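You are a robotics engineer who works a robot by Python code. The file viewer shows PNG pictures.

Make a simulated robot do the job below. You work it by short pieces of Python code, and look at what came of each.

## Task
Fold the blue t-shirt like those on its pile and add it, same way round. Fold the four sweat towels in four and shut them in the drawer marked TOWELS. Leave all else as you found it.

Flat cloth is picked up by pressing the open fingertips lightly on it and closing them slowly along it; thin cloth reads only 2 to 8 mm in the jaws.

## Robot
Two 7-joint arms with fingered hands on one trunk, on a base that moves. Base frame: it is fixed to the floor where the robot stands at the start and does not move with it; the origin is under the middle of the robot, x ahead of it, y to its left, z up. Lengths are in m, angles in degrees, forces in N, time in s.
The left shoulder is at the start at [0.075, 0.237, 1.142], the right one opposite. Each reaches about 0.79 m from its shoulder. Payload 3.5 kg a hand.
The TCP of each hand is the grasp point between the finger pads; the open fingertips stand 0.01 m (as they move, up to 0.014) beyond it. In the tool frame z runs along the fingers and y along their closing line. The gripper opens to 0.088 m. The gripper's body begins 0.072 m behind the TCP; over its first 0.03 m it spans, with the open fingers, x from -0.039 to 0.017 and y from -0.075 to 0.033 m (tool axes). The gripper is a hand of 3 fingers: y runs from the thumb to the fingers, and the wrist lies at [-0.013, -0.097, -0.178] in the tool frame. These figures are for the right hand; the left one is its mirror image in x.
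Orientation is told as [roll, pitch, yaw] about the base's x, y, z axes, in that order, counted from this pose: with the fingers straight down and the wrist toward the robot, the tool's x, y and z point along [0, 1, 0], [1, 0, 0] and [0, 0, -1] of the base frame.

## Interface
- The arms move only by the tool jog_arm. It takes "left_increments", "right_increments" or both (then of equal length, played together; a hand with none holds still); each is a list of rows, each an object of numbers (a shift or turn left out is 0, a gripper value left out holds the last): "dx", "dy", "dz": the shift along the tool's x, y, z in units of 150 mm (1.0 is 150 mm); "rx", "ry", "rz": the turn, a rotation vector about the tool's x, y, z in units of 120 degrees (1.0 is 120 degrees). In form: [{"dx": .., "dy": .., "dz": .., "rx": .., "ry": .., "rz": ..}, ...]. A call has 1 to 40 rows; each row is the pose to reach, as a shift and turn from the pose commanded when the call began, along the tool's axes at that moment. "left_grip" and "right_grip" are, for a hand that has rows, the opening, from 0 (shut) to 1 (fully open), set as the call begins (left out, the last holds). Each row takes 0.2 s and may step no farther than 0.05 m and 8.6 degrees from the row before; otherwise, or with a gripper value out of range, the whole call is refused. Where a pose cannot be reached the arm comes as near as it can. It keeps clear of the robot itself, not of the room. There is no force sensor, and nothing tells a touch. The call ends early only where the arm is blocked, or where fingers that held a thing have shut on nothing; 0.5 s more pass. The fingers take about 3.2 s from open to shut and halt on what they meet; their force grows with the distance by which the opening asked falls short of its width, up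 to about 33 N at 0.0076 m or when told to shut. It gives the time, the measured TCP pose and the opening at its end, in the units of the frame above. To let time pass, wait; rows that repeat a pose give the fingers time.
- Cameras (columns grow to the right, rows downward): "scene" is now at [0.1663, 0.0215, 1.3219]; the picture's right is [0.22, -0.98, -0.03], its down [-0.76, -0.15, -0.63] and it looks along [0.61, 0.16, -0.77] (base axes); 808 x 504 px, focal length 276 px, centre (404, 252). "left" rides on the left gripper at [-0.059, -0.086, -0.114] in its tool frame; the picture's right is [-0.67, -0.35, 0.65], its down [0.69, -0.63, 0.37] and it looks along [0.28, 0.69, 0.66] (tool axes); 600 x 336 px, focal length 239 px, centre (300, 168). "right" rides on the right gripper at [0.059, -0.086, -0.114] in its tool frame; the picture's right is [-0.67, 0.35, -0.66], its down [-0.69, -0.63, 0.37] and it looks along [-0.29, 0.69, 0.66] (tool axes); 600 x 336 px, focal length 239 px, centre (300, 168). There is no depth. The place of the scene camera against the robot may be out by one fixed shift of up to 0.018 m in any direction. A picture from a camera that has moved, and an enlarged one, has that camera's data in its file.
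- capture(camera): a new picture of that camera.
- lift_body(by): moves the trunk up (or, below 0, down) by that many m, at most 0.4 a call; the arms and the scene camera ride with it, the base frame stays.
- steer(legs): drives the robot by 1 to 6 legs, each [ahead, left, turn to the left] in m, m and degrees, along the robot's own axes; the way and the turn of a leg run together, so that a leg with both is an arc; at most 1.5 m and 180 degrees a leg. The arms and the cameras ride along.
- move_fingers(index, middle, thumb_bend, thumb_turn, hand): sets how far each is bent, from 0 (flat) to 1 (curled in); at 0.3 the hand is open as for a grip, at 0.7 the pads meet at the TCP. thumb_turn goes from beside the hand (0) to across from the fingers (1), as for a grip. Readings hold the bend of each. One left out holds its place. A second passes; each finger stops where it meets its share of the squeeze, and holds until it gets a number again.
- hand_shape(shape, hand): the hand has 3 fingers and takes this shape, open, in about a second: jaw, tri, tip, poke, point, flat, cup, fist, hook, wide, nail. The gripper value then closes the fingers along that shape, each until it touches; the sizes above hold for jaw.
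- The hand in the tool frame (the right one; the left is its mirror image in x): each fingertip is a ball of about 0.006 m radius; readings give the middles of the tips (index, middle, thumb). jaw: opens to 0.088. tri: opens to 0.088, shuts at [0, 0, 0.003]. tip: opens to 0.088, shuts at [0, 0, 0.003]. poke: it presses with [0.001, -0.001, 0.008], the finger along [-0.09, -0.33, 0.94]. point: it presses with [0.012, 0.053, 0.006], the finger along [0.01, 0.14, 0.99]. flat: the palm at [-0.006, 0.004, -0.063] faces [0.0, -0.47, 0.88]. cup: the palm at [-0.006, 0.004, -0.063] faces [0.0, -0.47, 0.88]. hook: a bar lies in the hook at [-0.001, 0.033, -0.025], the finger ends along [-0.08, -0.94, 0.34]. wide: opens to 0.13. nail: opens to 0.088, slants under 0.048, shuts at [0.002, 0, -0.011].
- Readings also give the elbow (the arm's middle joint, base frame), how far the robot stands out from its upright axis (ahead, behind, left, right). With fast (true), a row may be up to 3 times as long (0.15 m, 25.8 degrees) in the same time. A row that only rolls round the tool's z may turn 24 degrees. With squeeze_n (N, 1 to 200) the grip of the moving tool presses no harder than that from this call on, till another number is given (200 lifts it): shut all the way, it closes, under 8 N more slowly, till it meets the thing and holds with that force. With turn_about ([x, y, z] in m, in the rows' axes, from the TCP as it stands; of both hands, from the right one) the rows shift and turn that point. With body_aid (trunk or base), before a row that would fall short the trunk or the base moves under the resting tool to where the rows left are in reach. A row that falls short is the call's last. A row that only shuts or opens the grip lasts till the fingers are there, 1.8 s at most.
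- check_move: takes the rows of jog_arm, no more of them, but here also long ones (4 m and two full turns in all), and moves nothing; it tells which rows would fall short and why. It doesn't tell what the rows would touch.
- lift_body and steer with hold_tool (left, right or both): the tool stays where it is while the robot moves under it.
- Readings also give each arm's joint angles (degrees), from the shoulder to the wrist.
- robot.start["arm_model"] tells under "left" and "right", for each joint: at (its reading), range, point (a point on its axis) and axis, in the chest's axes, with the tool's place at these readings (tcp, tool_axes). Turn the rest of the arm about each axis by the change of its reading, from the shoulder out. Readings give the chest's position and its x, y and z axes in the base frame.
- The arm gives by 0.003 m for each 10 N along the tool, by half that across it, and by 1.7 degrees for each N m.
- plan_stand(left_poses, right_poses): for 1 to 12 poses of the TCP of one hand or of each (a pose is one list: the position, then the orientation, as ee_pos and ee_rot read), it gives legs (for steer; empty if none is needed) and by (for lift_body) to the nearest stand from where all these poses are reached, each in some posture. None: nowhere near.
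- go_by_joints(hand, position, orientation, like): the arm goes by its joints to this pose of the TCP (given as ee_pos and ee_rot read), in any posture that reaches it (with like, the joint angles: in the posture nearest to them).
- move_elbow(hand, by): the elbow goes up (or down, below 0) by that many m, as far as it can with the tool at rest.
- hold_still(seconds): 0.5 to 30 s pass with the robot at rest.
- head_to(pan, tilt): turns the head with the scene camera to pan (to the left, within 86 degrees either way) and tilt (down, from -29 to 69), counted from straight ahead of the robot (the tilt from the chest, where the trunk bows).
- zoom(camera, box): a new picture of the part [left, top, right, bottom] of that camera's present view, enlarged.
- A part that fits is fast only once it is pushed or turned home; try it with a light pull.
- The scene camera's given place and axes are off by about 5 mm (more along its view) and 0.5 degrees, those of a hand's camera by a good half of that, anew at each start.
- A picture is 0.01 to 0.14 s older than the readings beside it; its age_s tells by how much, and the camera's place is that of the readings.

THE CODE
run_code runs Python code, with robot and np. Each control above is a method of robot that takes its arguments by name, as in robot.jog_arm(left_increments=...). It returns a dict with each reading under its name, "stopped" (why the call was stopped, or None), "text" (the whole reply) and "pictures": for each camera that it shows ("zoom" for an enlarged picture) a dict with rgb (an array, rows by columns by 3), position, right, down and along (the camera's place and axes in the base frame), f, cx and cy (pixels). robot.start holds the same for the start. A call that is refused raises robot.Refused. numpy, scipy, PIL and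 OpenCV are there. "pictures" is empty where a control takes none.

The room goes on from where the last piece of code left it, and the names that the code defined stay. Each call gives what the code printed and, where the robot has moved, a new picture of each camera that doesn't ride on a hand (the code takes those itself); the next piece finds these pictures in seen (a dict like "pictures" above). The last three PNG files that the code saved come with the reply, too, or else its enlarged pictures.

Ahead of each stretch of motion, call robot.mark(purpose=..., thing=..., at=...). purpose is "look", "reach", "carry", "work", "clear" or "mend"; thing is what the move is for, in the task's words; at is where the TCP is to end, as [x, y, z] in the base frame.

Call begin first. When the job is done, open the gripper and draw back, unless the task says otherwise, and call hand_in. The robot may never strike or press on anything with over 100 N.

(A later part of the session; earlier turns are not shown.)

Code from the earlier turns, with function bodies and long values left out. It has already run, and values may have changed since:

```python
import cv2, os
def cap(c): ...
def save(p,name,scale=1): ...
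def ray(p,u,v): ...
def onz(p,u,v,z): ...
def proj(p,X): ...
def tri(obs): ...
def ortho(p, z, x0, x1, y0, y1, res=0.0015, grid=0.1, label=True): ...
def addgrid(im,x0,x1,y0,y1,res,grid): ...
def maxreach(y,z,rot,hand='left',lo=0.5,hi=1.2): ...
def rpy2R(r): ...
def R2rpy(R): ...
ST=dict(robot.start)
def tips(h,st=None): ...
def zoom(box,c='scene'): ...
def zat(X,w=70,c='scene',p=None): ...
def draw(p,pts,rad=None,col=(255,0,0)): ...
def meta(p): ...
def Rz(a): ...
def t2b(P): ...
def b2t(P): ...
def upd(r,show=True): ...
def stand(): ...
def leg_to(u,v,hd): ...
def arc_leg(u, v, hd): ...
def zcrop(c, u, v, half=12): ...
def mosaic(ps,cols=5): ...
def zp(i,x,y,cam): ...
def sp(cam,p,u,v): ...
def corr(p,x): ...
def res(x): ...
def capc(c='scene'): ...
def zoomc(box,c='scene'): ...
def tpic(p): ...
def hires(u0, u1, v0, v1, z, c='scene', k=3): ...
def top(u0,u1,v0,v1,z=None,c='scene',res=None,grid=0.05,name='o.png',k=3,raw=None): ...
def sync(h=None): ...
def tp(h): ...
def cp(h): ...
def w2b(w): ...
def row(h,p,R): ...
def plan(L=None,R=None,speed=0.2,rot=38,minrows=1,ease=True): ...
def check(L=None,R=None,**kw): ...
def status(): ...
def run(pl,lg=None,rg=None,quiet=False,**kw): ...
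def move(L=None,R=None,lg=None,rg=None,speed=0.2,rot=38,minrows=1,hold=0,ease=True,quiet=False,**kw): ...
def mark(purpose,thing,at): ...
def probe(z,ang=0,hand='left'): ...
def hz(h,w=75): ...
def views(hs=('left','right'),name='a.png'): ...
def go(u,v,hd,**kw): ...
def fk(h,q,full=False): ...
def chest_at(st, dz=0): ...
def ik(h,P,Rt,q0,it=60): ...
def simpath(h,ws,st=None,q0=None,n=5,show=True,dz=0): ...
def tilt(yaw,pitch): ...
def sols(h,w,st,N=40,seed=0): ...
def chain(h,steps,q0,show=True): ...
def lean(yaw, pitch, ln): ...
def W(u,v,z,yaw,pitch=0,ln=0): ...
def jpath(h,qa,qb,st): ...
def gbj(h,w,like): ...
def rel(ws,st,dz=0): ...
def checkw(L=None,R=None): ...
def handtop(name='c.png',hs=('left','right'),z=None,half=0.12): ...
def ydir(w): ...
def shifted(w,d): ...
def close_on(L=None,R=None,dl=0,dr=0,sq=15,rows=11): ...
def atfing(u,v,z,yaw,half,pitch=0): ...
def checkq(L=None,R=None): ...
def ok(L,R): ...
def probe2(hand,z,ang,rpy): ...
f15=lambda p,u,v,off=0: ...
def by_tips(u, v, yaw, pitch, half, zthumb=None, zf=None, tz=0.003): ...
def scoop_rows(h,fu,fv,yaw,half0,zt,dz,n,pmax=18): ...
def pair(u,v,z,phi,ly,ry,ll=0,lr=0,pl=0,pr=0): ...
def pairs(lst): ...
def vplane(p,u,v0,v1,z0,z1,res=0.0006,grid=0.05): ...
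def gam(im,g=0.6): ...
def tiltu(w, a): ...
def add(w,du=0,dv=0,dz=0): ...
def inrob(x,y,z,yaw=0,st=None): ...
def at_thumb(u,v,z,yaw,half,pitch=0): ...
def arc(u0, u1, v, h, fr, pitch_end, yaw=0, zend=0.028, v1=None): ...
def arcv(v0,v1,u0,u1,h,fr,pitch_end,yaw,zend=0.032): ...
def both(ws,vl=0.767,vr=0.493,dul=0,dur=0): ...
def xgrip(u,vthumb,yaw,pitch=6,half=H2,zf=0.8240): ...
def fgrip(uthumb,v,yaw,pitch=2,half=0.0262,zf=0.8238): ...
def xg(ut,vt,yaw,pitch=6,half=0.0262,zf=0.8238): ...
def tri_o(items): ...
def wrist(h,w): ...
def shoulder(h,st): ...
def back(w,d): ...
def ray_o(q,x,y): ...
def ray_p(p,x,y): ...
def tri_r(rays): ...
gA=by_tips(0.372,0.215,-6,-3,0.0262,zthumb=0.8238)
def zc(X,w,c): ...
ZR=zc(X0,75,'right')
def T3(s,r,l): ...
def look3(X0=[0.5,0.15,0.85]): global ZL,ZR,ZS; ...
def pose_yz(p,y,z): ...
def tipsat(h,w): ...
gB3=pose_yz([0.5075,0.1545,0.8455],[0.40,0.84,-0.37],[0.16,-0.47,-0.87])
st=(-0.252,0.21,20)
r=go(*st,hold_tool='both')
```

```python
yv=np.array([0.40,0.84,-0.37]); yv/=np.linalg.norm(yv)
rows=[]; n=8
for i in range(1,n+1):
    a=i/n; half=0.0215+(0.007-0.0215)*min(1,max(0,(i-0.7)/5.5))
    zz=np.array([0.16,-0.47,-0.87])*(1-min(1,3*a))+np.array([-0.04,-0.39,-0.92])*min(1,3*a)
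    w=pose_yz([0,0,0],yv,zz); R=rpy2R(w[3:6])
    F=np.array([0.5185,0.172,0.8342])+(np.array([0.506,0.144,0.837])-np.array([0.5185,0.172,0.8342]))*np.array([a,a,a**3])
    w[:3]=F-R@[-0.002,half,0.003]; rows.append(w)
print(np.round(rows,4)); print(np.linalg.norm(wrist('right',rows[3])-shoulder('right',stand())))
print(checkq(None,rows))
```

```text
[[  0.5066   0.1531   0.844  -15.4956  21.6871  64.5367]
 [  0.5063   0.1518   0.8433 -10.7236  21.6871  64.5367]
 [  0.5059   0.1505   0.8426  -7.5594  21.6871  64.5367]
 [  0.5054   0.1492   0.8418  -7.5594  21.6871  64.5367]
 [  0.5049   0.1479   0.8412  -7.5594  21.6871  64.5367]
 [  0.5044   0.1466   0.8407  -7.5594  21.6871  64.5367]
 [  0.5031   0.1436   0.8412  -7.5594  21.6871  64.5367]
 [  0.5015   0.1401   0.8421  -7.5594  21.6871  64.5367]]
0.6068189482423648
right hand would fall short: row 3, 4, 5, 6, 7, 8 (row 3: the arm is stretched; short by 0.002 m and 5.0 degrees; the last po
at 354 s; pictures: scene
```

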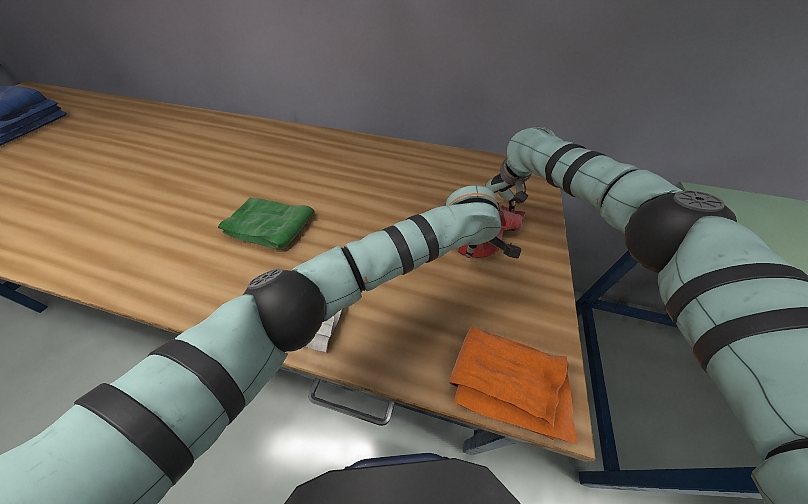

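```python
rows=[]
for i in range(1,n+1):
    a=i/n; half=0.0215+(0.007-0.0215)*min(1,max(0,(i-0.7)/5.5))
    w=[0,0,0,-20+5*min(1,3*a),21.7,64.5]; R=rpy2R(w[3:6])
    F=np.array([0.5185,0.172,0.8342])+(np.array([0.506,0.144,0.837])-np.array([0.5185,0.172,0.8342]))*np.array([a,a,a**3])
    w[:3]=F-R@[-0.002,half,0.003]; rows.append(w)
t=checkq(None,rows); print(t)
if 'every row' in t:
    run({'right':[w2b(w) for w in rows]},rg=0,squeeze_n=15)
print(b2t(tips('right')).round(4),ST['right_bend'])
look3()
```

```text
every row is in reach
left at [ 0.3419  0.2179  0.8627  0.2    -2.7    -6.1   ] err mm [ 0.7  0.8 -0.5] w 0.0428 elbow [0.019 0.432 1.037] [80.0, -5.0, -55.9, 52.7, 50.0, -75.3, 67.1]
right at [  0.5012   0.141    0.841  -15.1     22.      64.5   ] err mm [ 0.1  0.9 -0.8] w 0.0 elbow [0.198 0.018 1.098] [81.4, 40.4, -74.2, 34.5, 108.4, -69.2, -22.4]
t 355.5 stand [-0.2538  0.2105 20.3   ] chest [-0.2338  0.2153  1.1388] [-0.216, 0.238]
[[0.4961 0.1414 0.8368]
 [0.5115 0.1361 0.8402]
 [0.4998 0.1309 0.8407]] [0.71, 0.71, 0.7, 1.0]
at 356 s; pictures: scene, a.png, b.png, c.png
```

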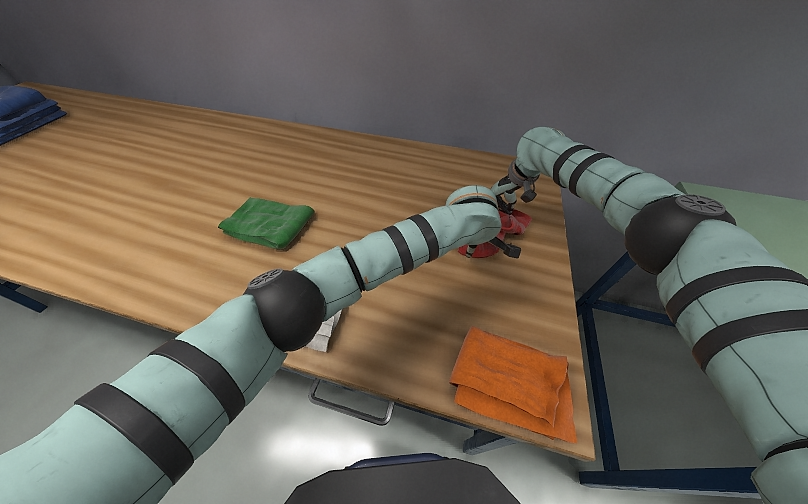

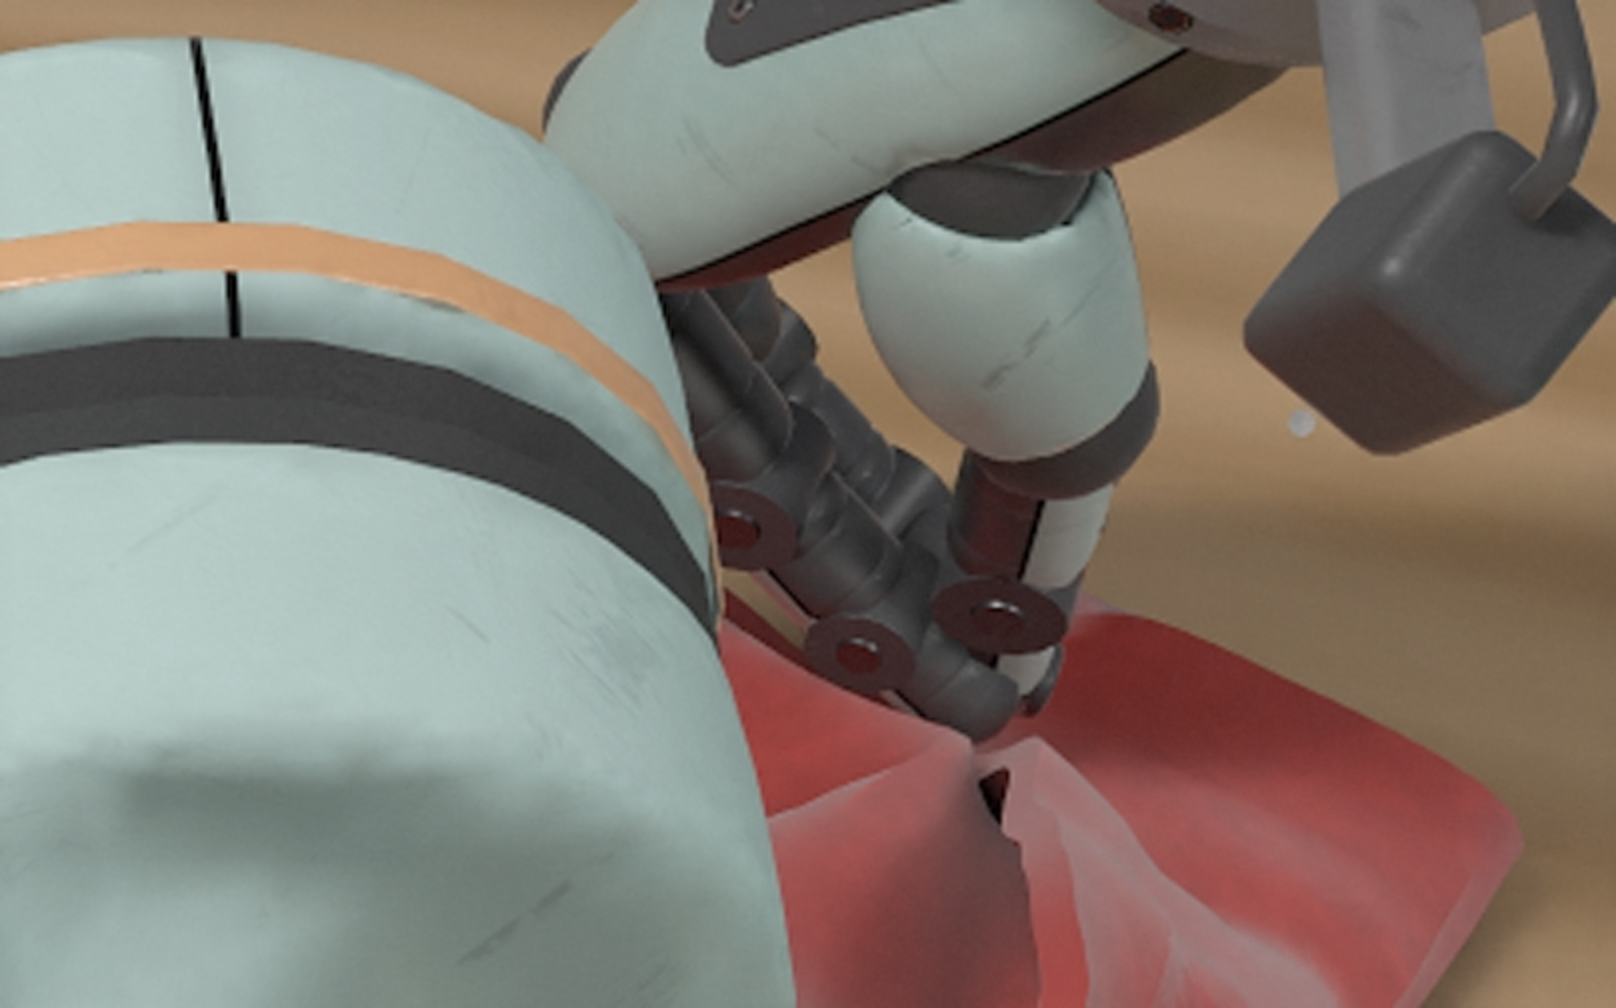

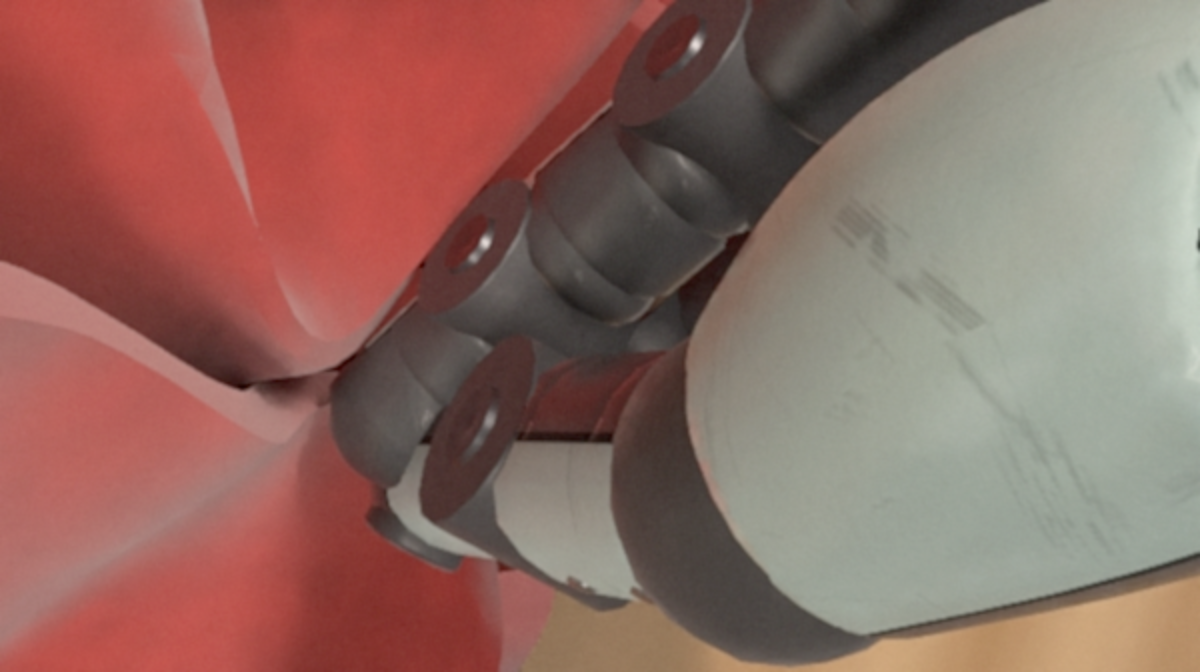

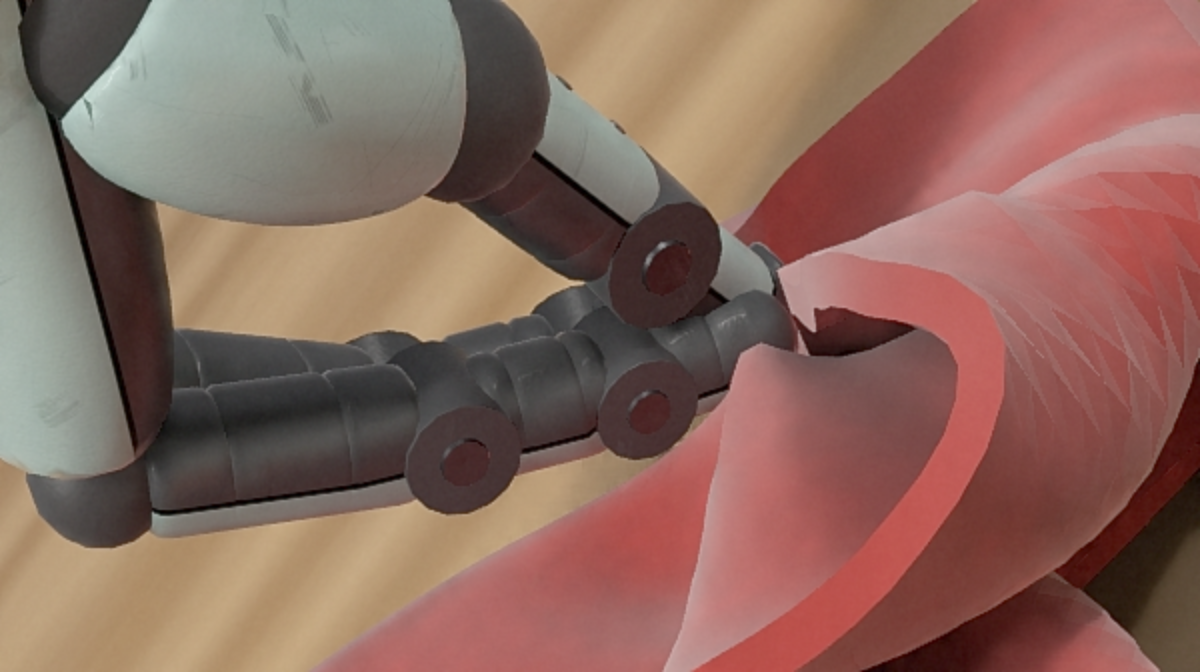

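```python
w=list(cp('right'))
Rw=[add(w,dz=0.02),W(0.478,0.125,0.915,70,8,18)]
mark('mend','red towel',Rw[-1])
if check(None,Rw,speed=0.08): move(None,Rw,rg=0.4,speed=0.08)
ZS=zc([0.48,0.13,0.85],48,'scene'); ZR=zc([0.48,0.13,0.85],130,'right'); ZL=zc([0.48,0.13,0.85],90,'left')
for n,q in (('a',ZS),('b',ZR),('c',ZL)): save(cv2.resize(gam(q['rgb'],0.7),None,fx=2,fy=2),n+'.png')
```

```text
7 rows: every row is in reach
left at [ 0.3418  0.2179  0.8627  0.2    -2.7    -6.1   ] err mm [ 0.6  0.8 -0.5] w 0.0428 elbow [0.019 0.432 1.038] [79.9, -5.0, -55.9, 52.5, 50.0, -75.0, 66.9]
right at [  0.4775   0.1254   0.9148 -16.9      1.9     68.5   ] err mm [-0.5  0.4 -0.2] w 0.0341 elbow [ 0.173 -0.113  1.132] [75.0, 66.1, -67.8, 72.3, 107.5, -51.7, -20.6]
t 358.1 stand [-0.2538  0.2105 20.2   ] chest [-0.2343  0.2147  1.1396] [-0.216, 0.238]
at 358 s; pictures: scene, a.png, b.png, c.png
```

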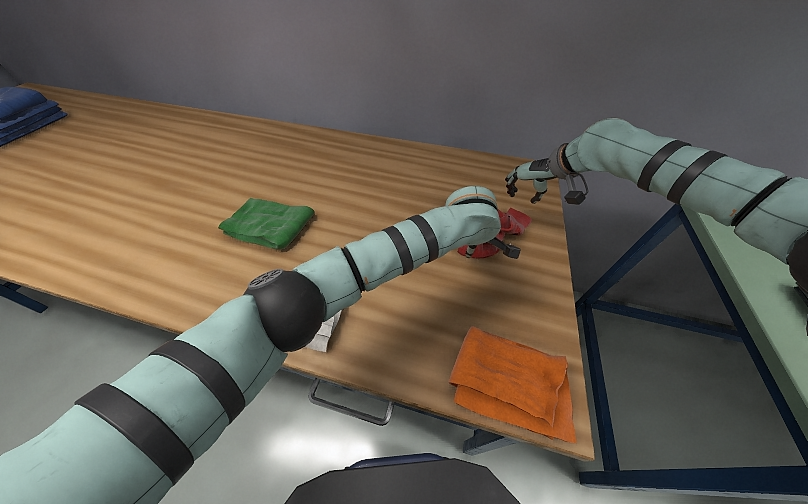

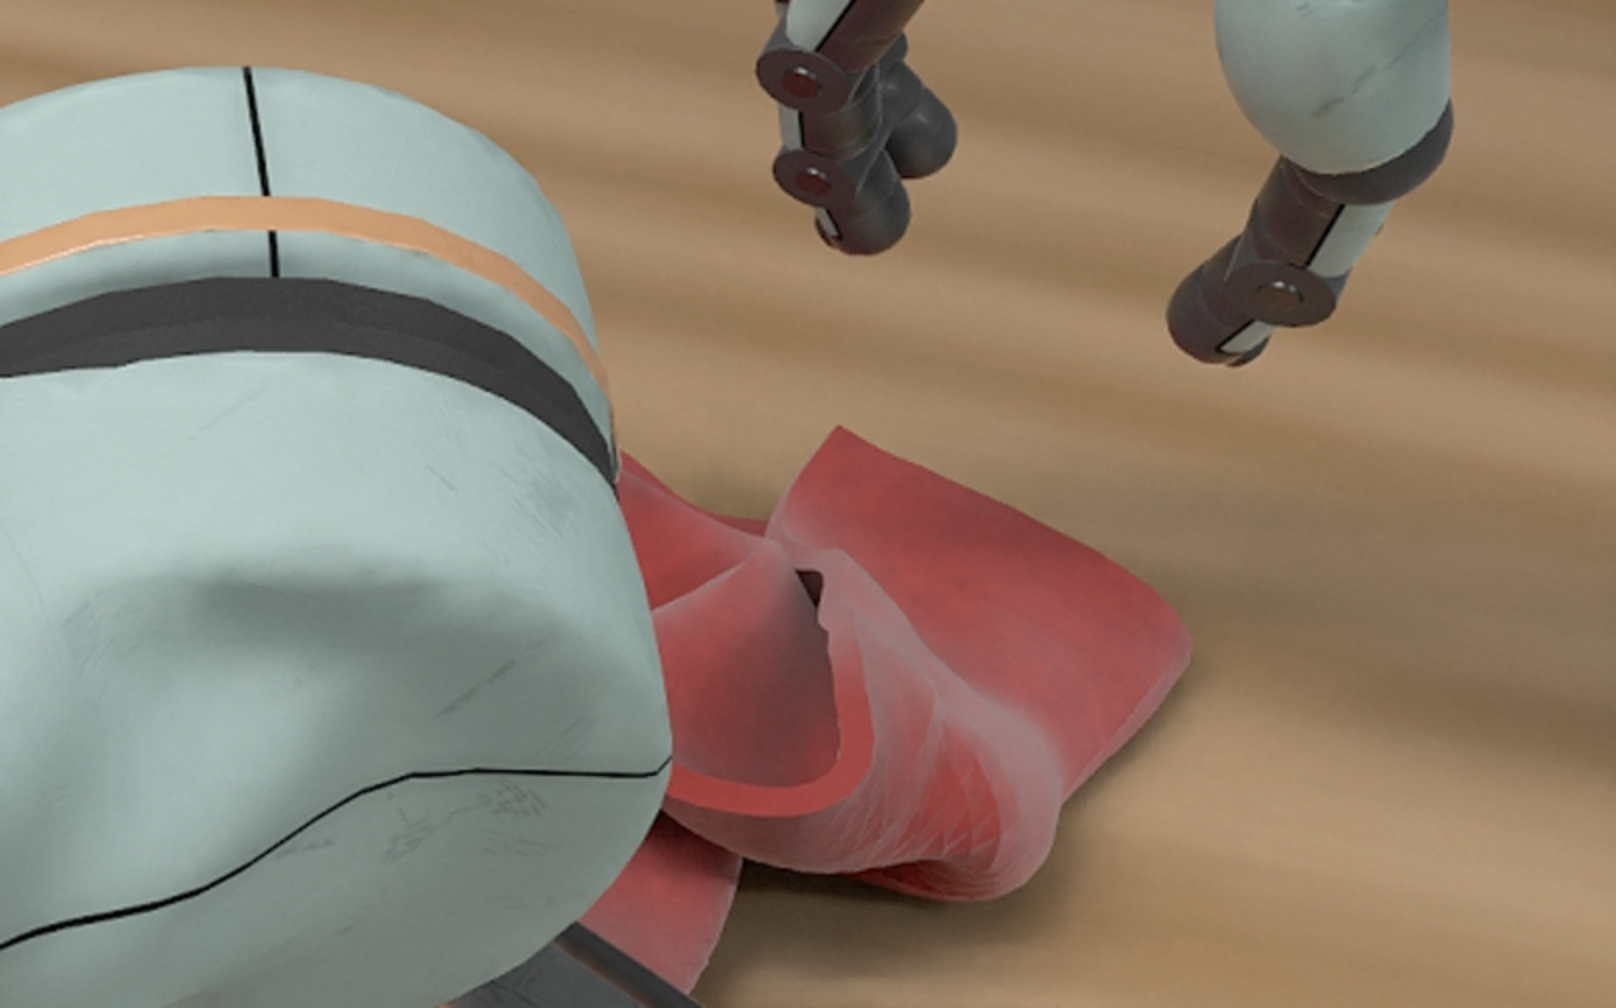

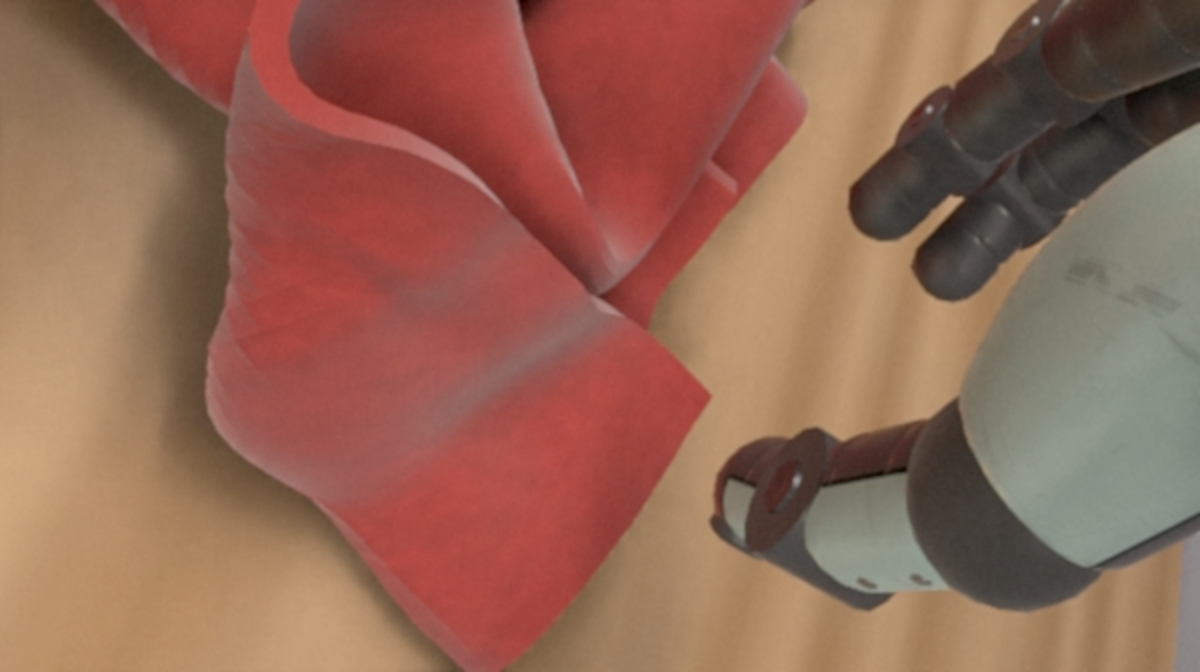

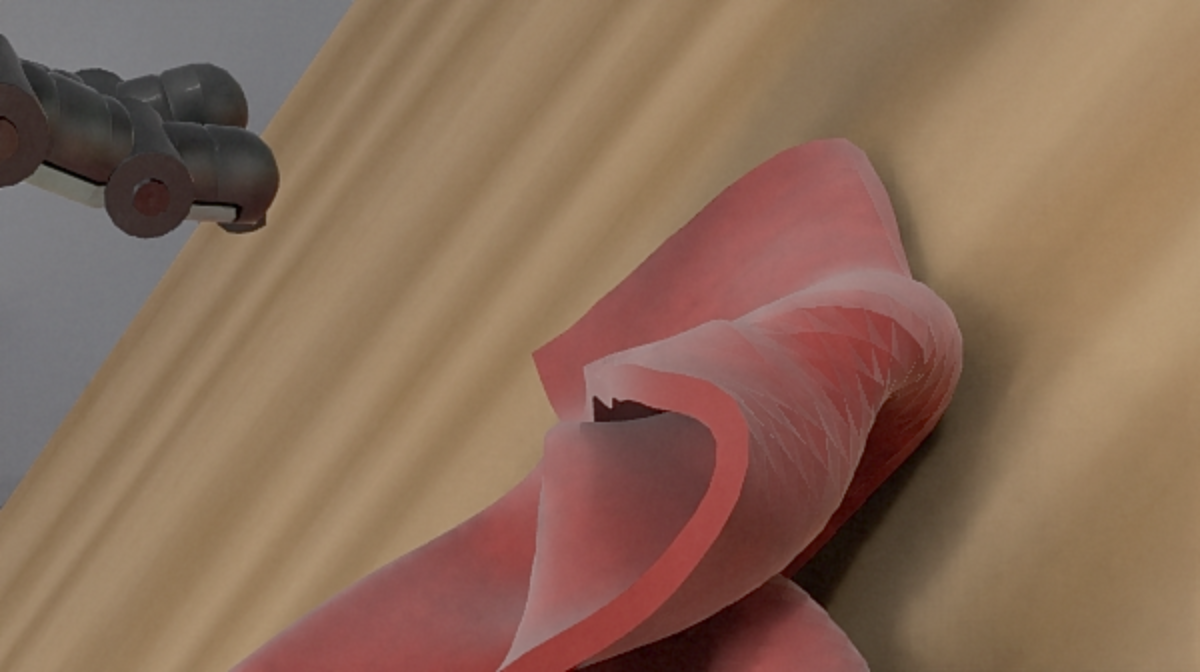

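```python
print('tip',T3((839,427),(710,397),(532,354)))
print('edge trough',T3((770,530),(622,315),None))
print('base',T3((1185,630),(490,672),(835,140)))
print('peak',T3((815,560),(500,203),(587,368)))
print('apex',T3((768,540),(605,285),(550,428)))
onp=lambda q,x,y,z:(lambda o,d:(o+d*(z-o[2])/d[2]).round(4))(*ray_p(q,x/2,y/2))
print('lower edge',[onp(ZR,x,y,0.826) for x,y in ((650,325),(663,290),(737,197),(808,108))])
print('lower edge sc',[onp(ZS,x,y,0.826) for x,y in ((765,520),(700,510))])
save(ortho(ZR,0.834,0.40,0.56,0.04,0.22,0.0002,0.02),'a.png')
```

```text
tip (array([0.5207, 0.1323, 0.8401]), [0.0001, 0.0003, 0.0003])
edge trough (array([0.4964, 0.1408, 0.8368]), [0.0008, 0.0008])
base (array([0.4978, 0.0768, 0.8313]), [0.0009, 0.0016, 0.0008])
peak (array([0.449 , 0.1393, 0.8683]), [0.0055, 0.0041, 0.0017])
apex (array([0.4843, 0.1425, 0.8461]), [0.001, 0.002, 0.0016])
lower edge [array([0.5112, 0.1446, 0.826 ]), array([0.5118, 0.1528, 0.826 ]), array([0.5245, 0.1817, 0.826 ]), array([0.5391, 0.2148, 0.826 ])]
lower edge sc [array([0.5124, 0.1392, 0.826 ]), array([0.5119, 0.1493, 0.826 ])]
at 358 s; pictures: a.png
```

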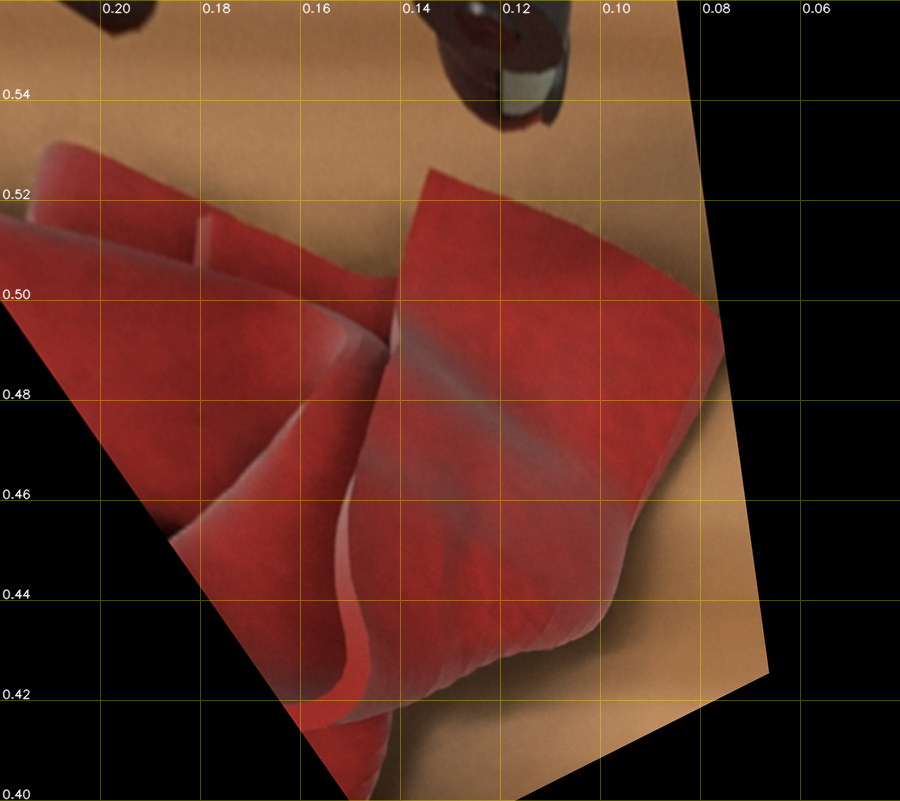

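```python
gB=fgrip(0.4918,0.1195,24,pitch=8,half=0.0232,zf=0.8245)
print(np.round(gB,4),np.linalg.norm(wrist('right',gB)-shoulder('right',stand())))
Rw=[W(0.50,0.127,0.885,40,8,5),add(gB,dz=0.022),gB]
if check(None,Rw,speed=0.06): move(None,Rw,speed=0.06)
print(b2t(tips('right')).round(4))
look3([0.51,0.125,0.835])
```

```text
[ 0.5137  0.1292  0.8314  0.      8.     24.    ] 0.5732302035507717
11 rows: every row is in reach
left at [ 0.3413  0.2181  0.863   0.2    -2.8    -6.1   ] err mm [ 0.1  1.  -0.2] w 0.0428 elbow [0.019 0.431 1.038] [80.0, -5.1, -55.9, 52.3, 50.0, -74.9, 66.8]
right at [ 0.515   0.1311  0.8332  0.      7.7    24.    ] err mm [1.4 1.9 1.8] w 0.0344 elbow [ 0.195 -0.022  1.094] [77.7, 47.0, -75.6, 41.3, 103.0, -54.3, 21.8]
t 360.8 stand [-0.2538  0.2105 20.3   ] chest [-0.2353  0.2153  1.1398] [-0.216, 0.238]
[[0.5336 0.1451 0.8271]
 [0.5399 0.1327 0.8267]
 [0.4916 0.1211 0.8338]]
at 361 s; pictures: scene, a.png, b.png, c.png
```

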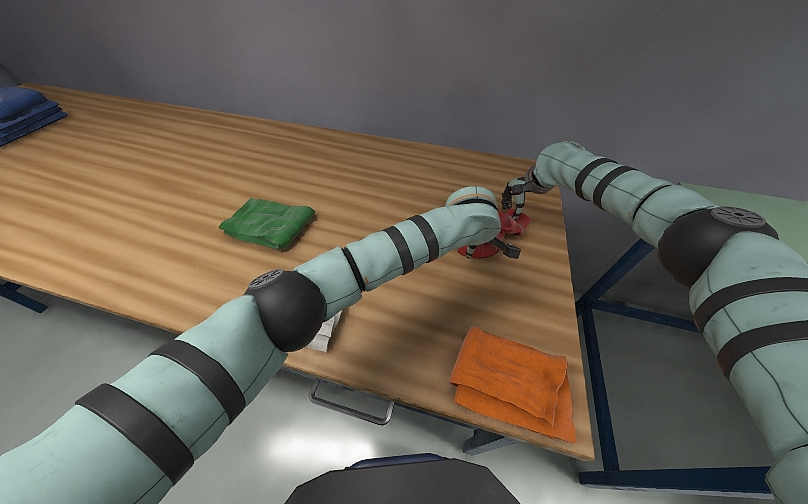

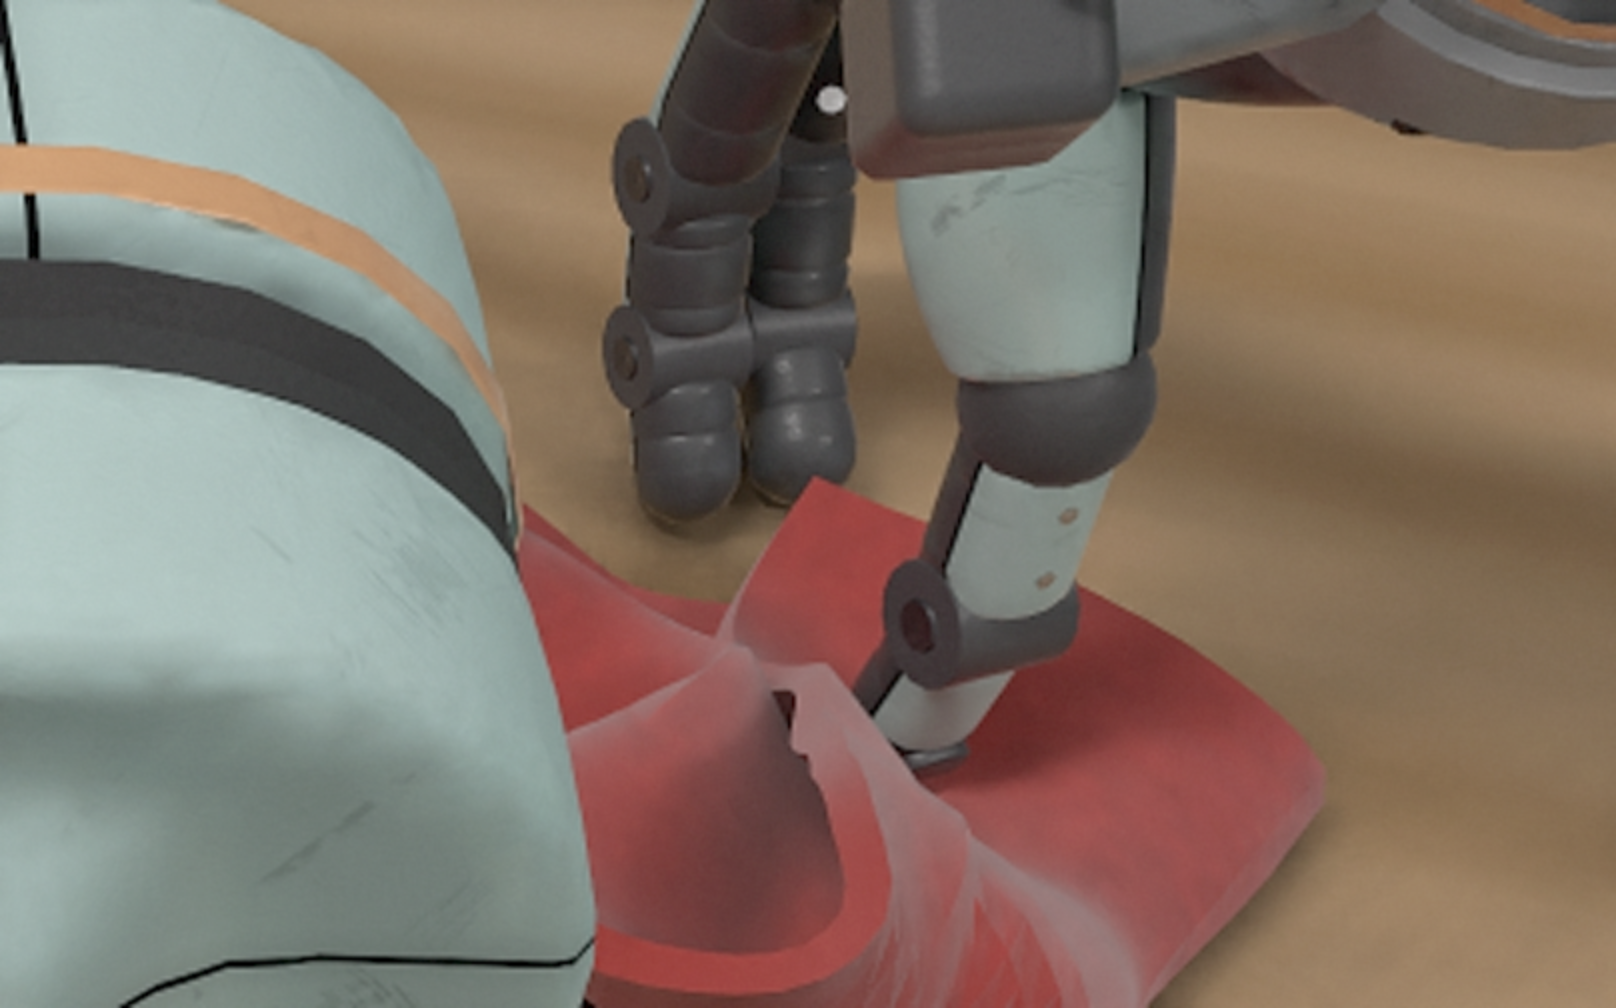

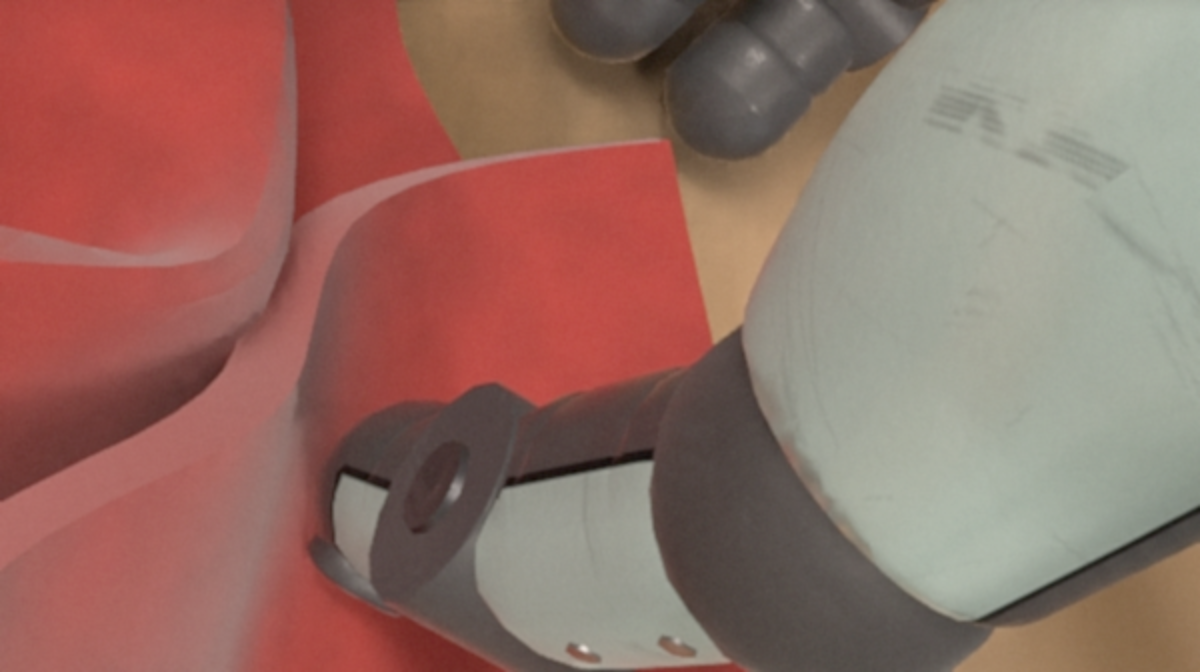

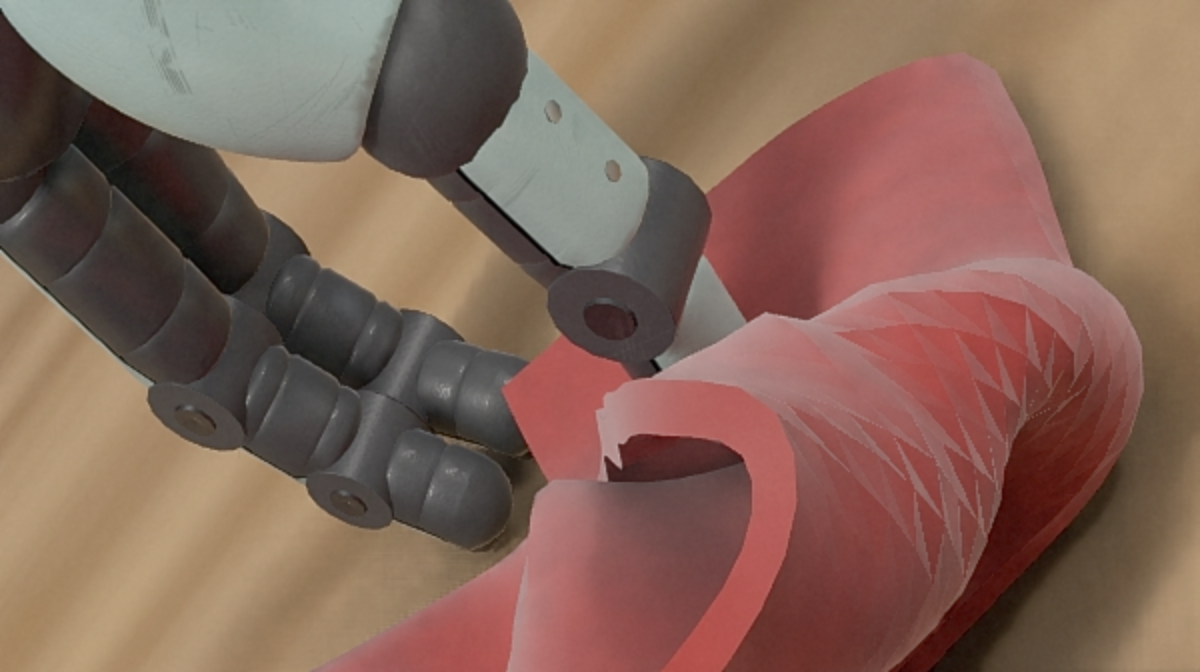

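```python
print('tip',T3((815,477),(668,140),(503,388)))
rows=[]
for i in range(1,9):
    a=i/8; w=shifted(gB,-0.0165*min(1,i/6.5)); w[2]+= [0,0,0,0.001,0.003,0.005,0.006,0.006][i-1]; w[1]-=0.002*a
    rows.append(w)
run({'right':[w2b(w) for w in rows]},rg=0,squeeze_n=15)
print(b2t(tips('right')).round(4),ST['right_bend'])
look3([0.50,0.125,0.84])
```

```text
tip (array([0.5245, 0.1332, 0.8365]), [0.0007, 0.0009, 0.0006])
left at [ 0.3417  0.2182  0.8628  0.2    -2.7    -6.1   ] err mm [ 0.5  1.1 -0.4] w 0.0428 elbow [0.019 0.432 1.038] [80.0, -5.0, -55.9, 52.5, 50.0, -75.1, 67.0]
right at [ 0.4991  0.1219  0.837  -0.1     7.9    24.1   ] err mm [ 0.5  1.4 -0.4] w 0.0 elbow [ 0.192 -0.051  1.109] [78.3, 53.4, -80.4, 52.6, 101.7, -52.4, 28.3]
t 362.9 stand [-0.2538  0.2105 20.2   ] chest [-0.2344  0.2153  1.1394] [-0.216, 0.238]
[[0.5007 0.1248 0.8329]
 [0.5055 0.1133 0.8318]
 [0.4919 0.1178 0.8339]] [0.69, 0.7, 0.7, 1.0]
at 363 s; pictures: scene, a.png, b.png, c.png
```

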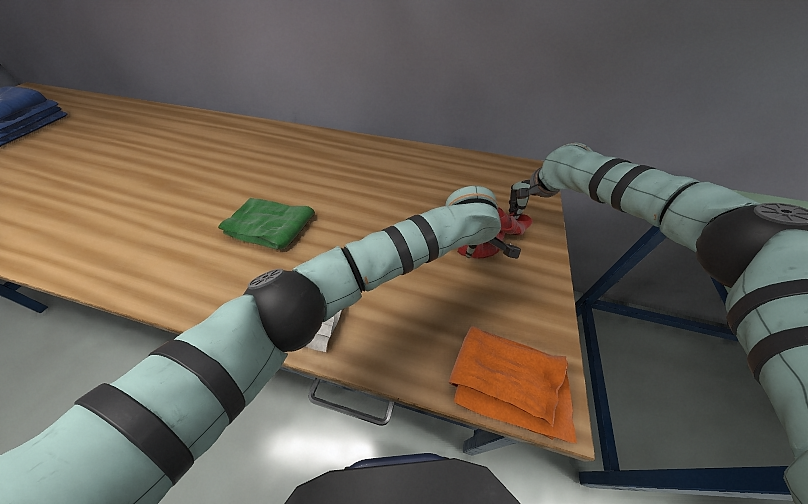

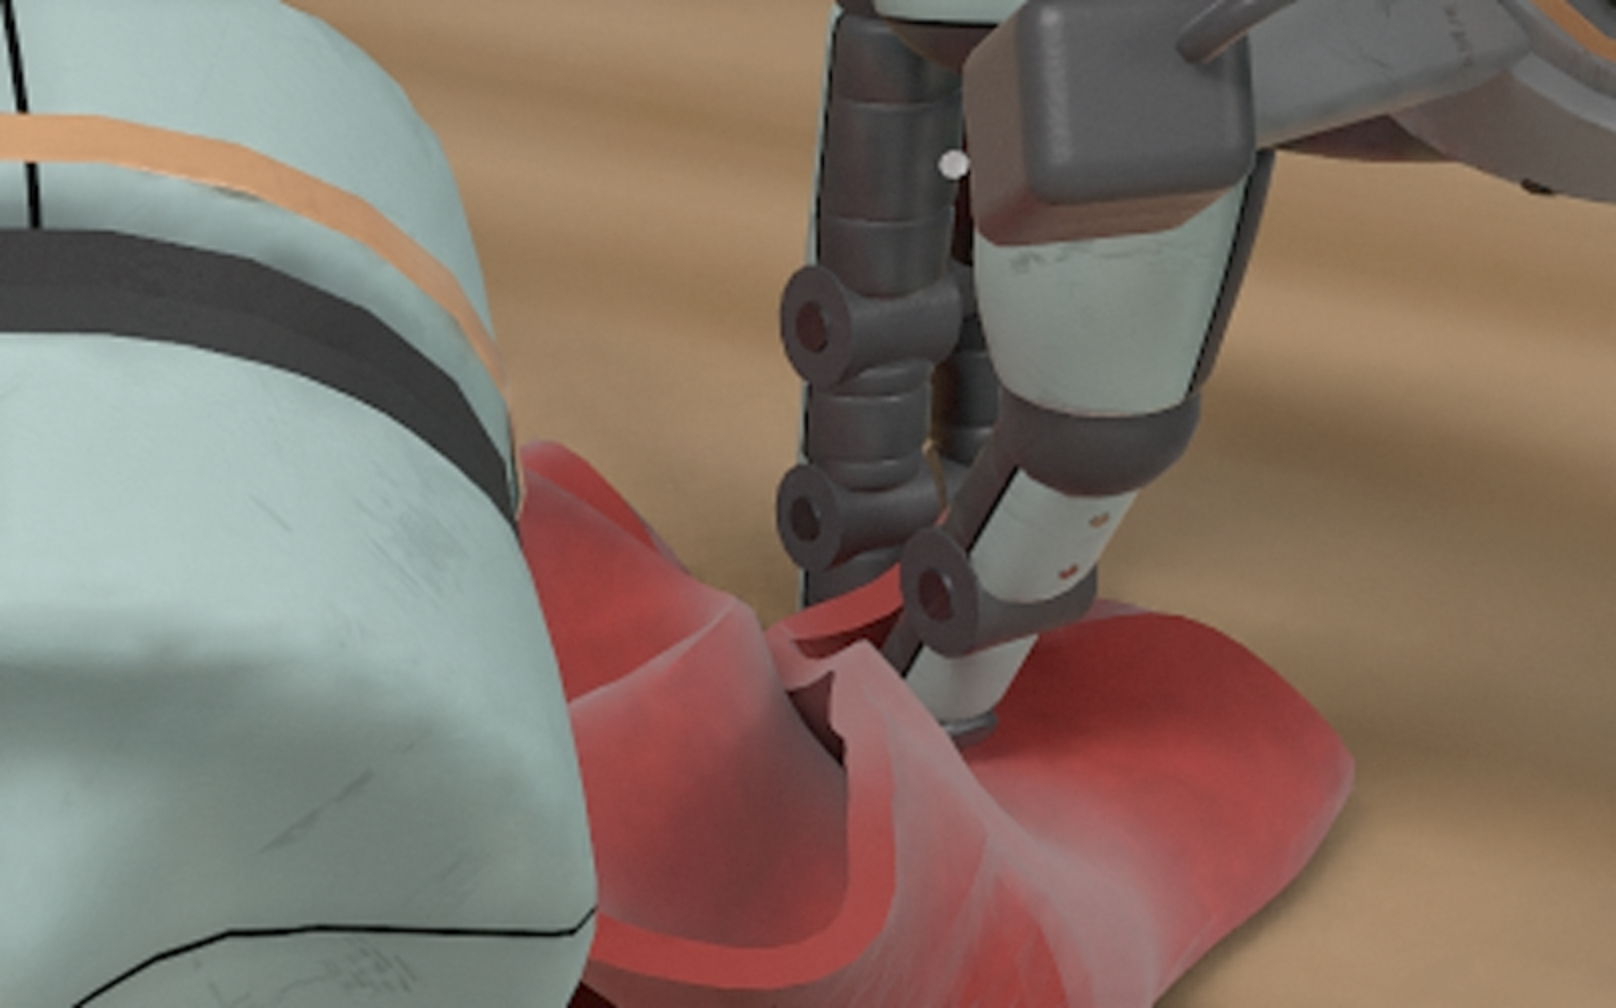

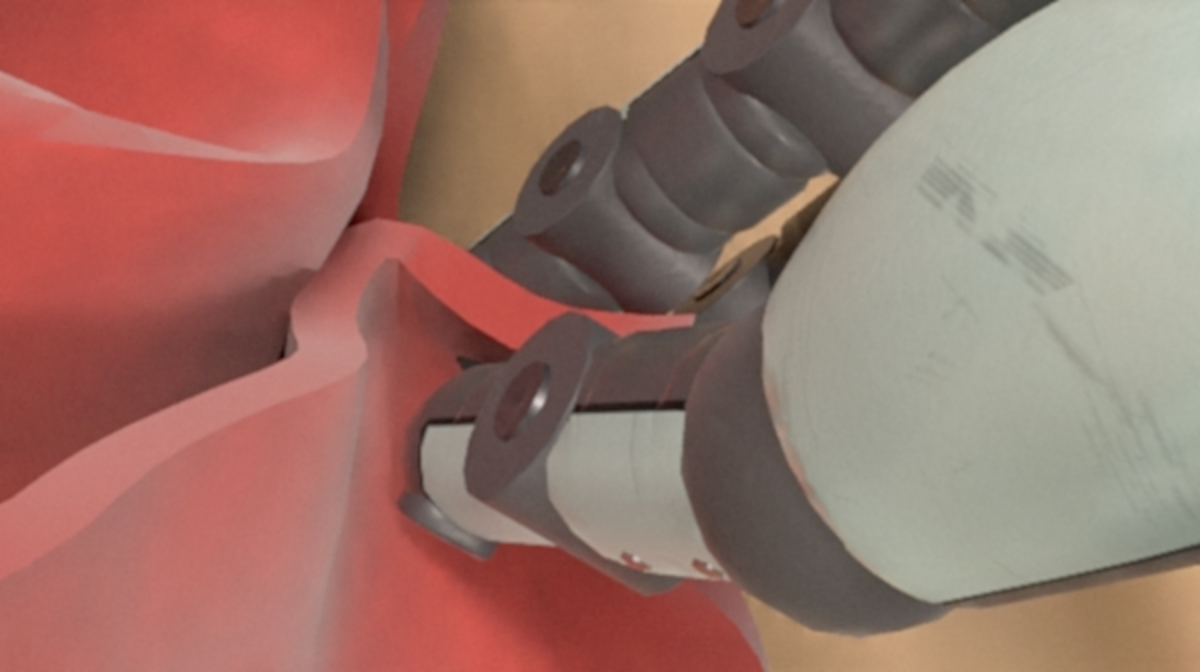

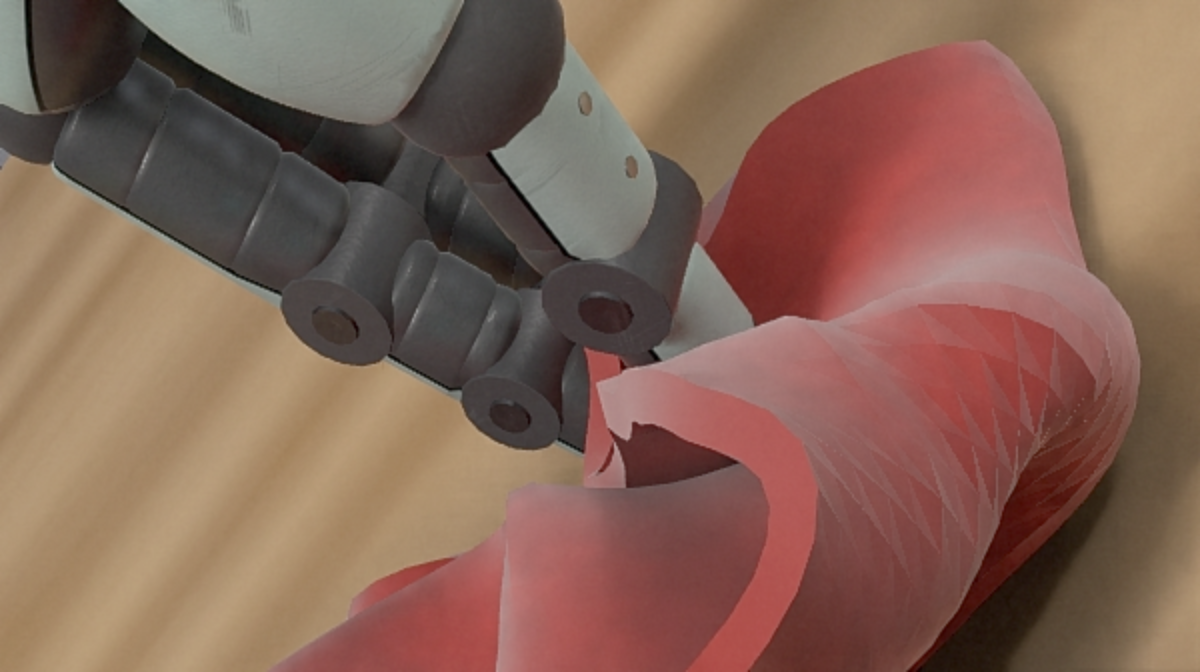

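```python
XA=[0.35,0.215,0.83]
ZS=zc(XA,40,'scene'); ZL=zc(XA,110,'left')
save(cv2.resize(gam(ZS['rgb'],0.7),None,fx=1.6,fy=1.6),'a.png'); save(cv2.resize(gam(ZL['rgb'],0.7),None,fx=2,fy=2),'b.png')
save(ortho(tpic(capc('left')),0.828,0.29,0.45,0.12,0.30,0.0002,0.02),'c.png')
```

```text
at 363 s; pictures: a.png, b.png, c.png
```

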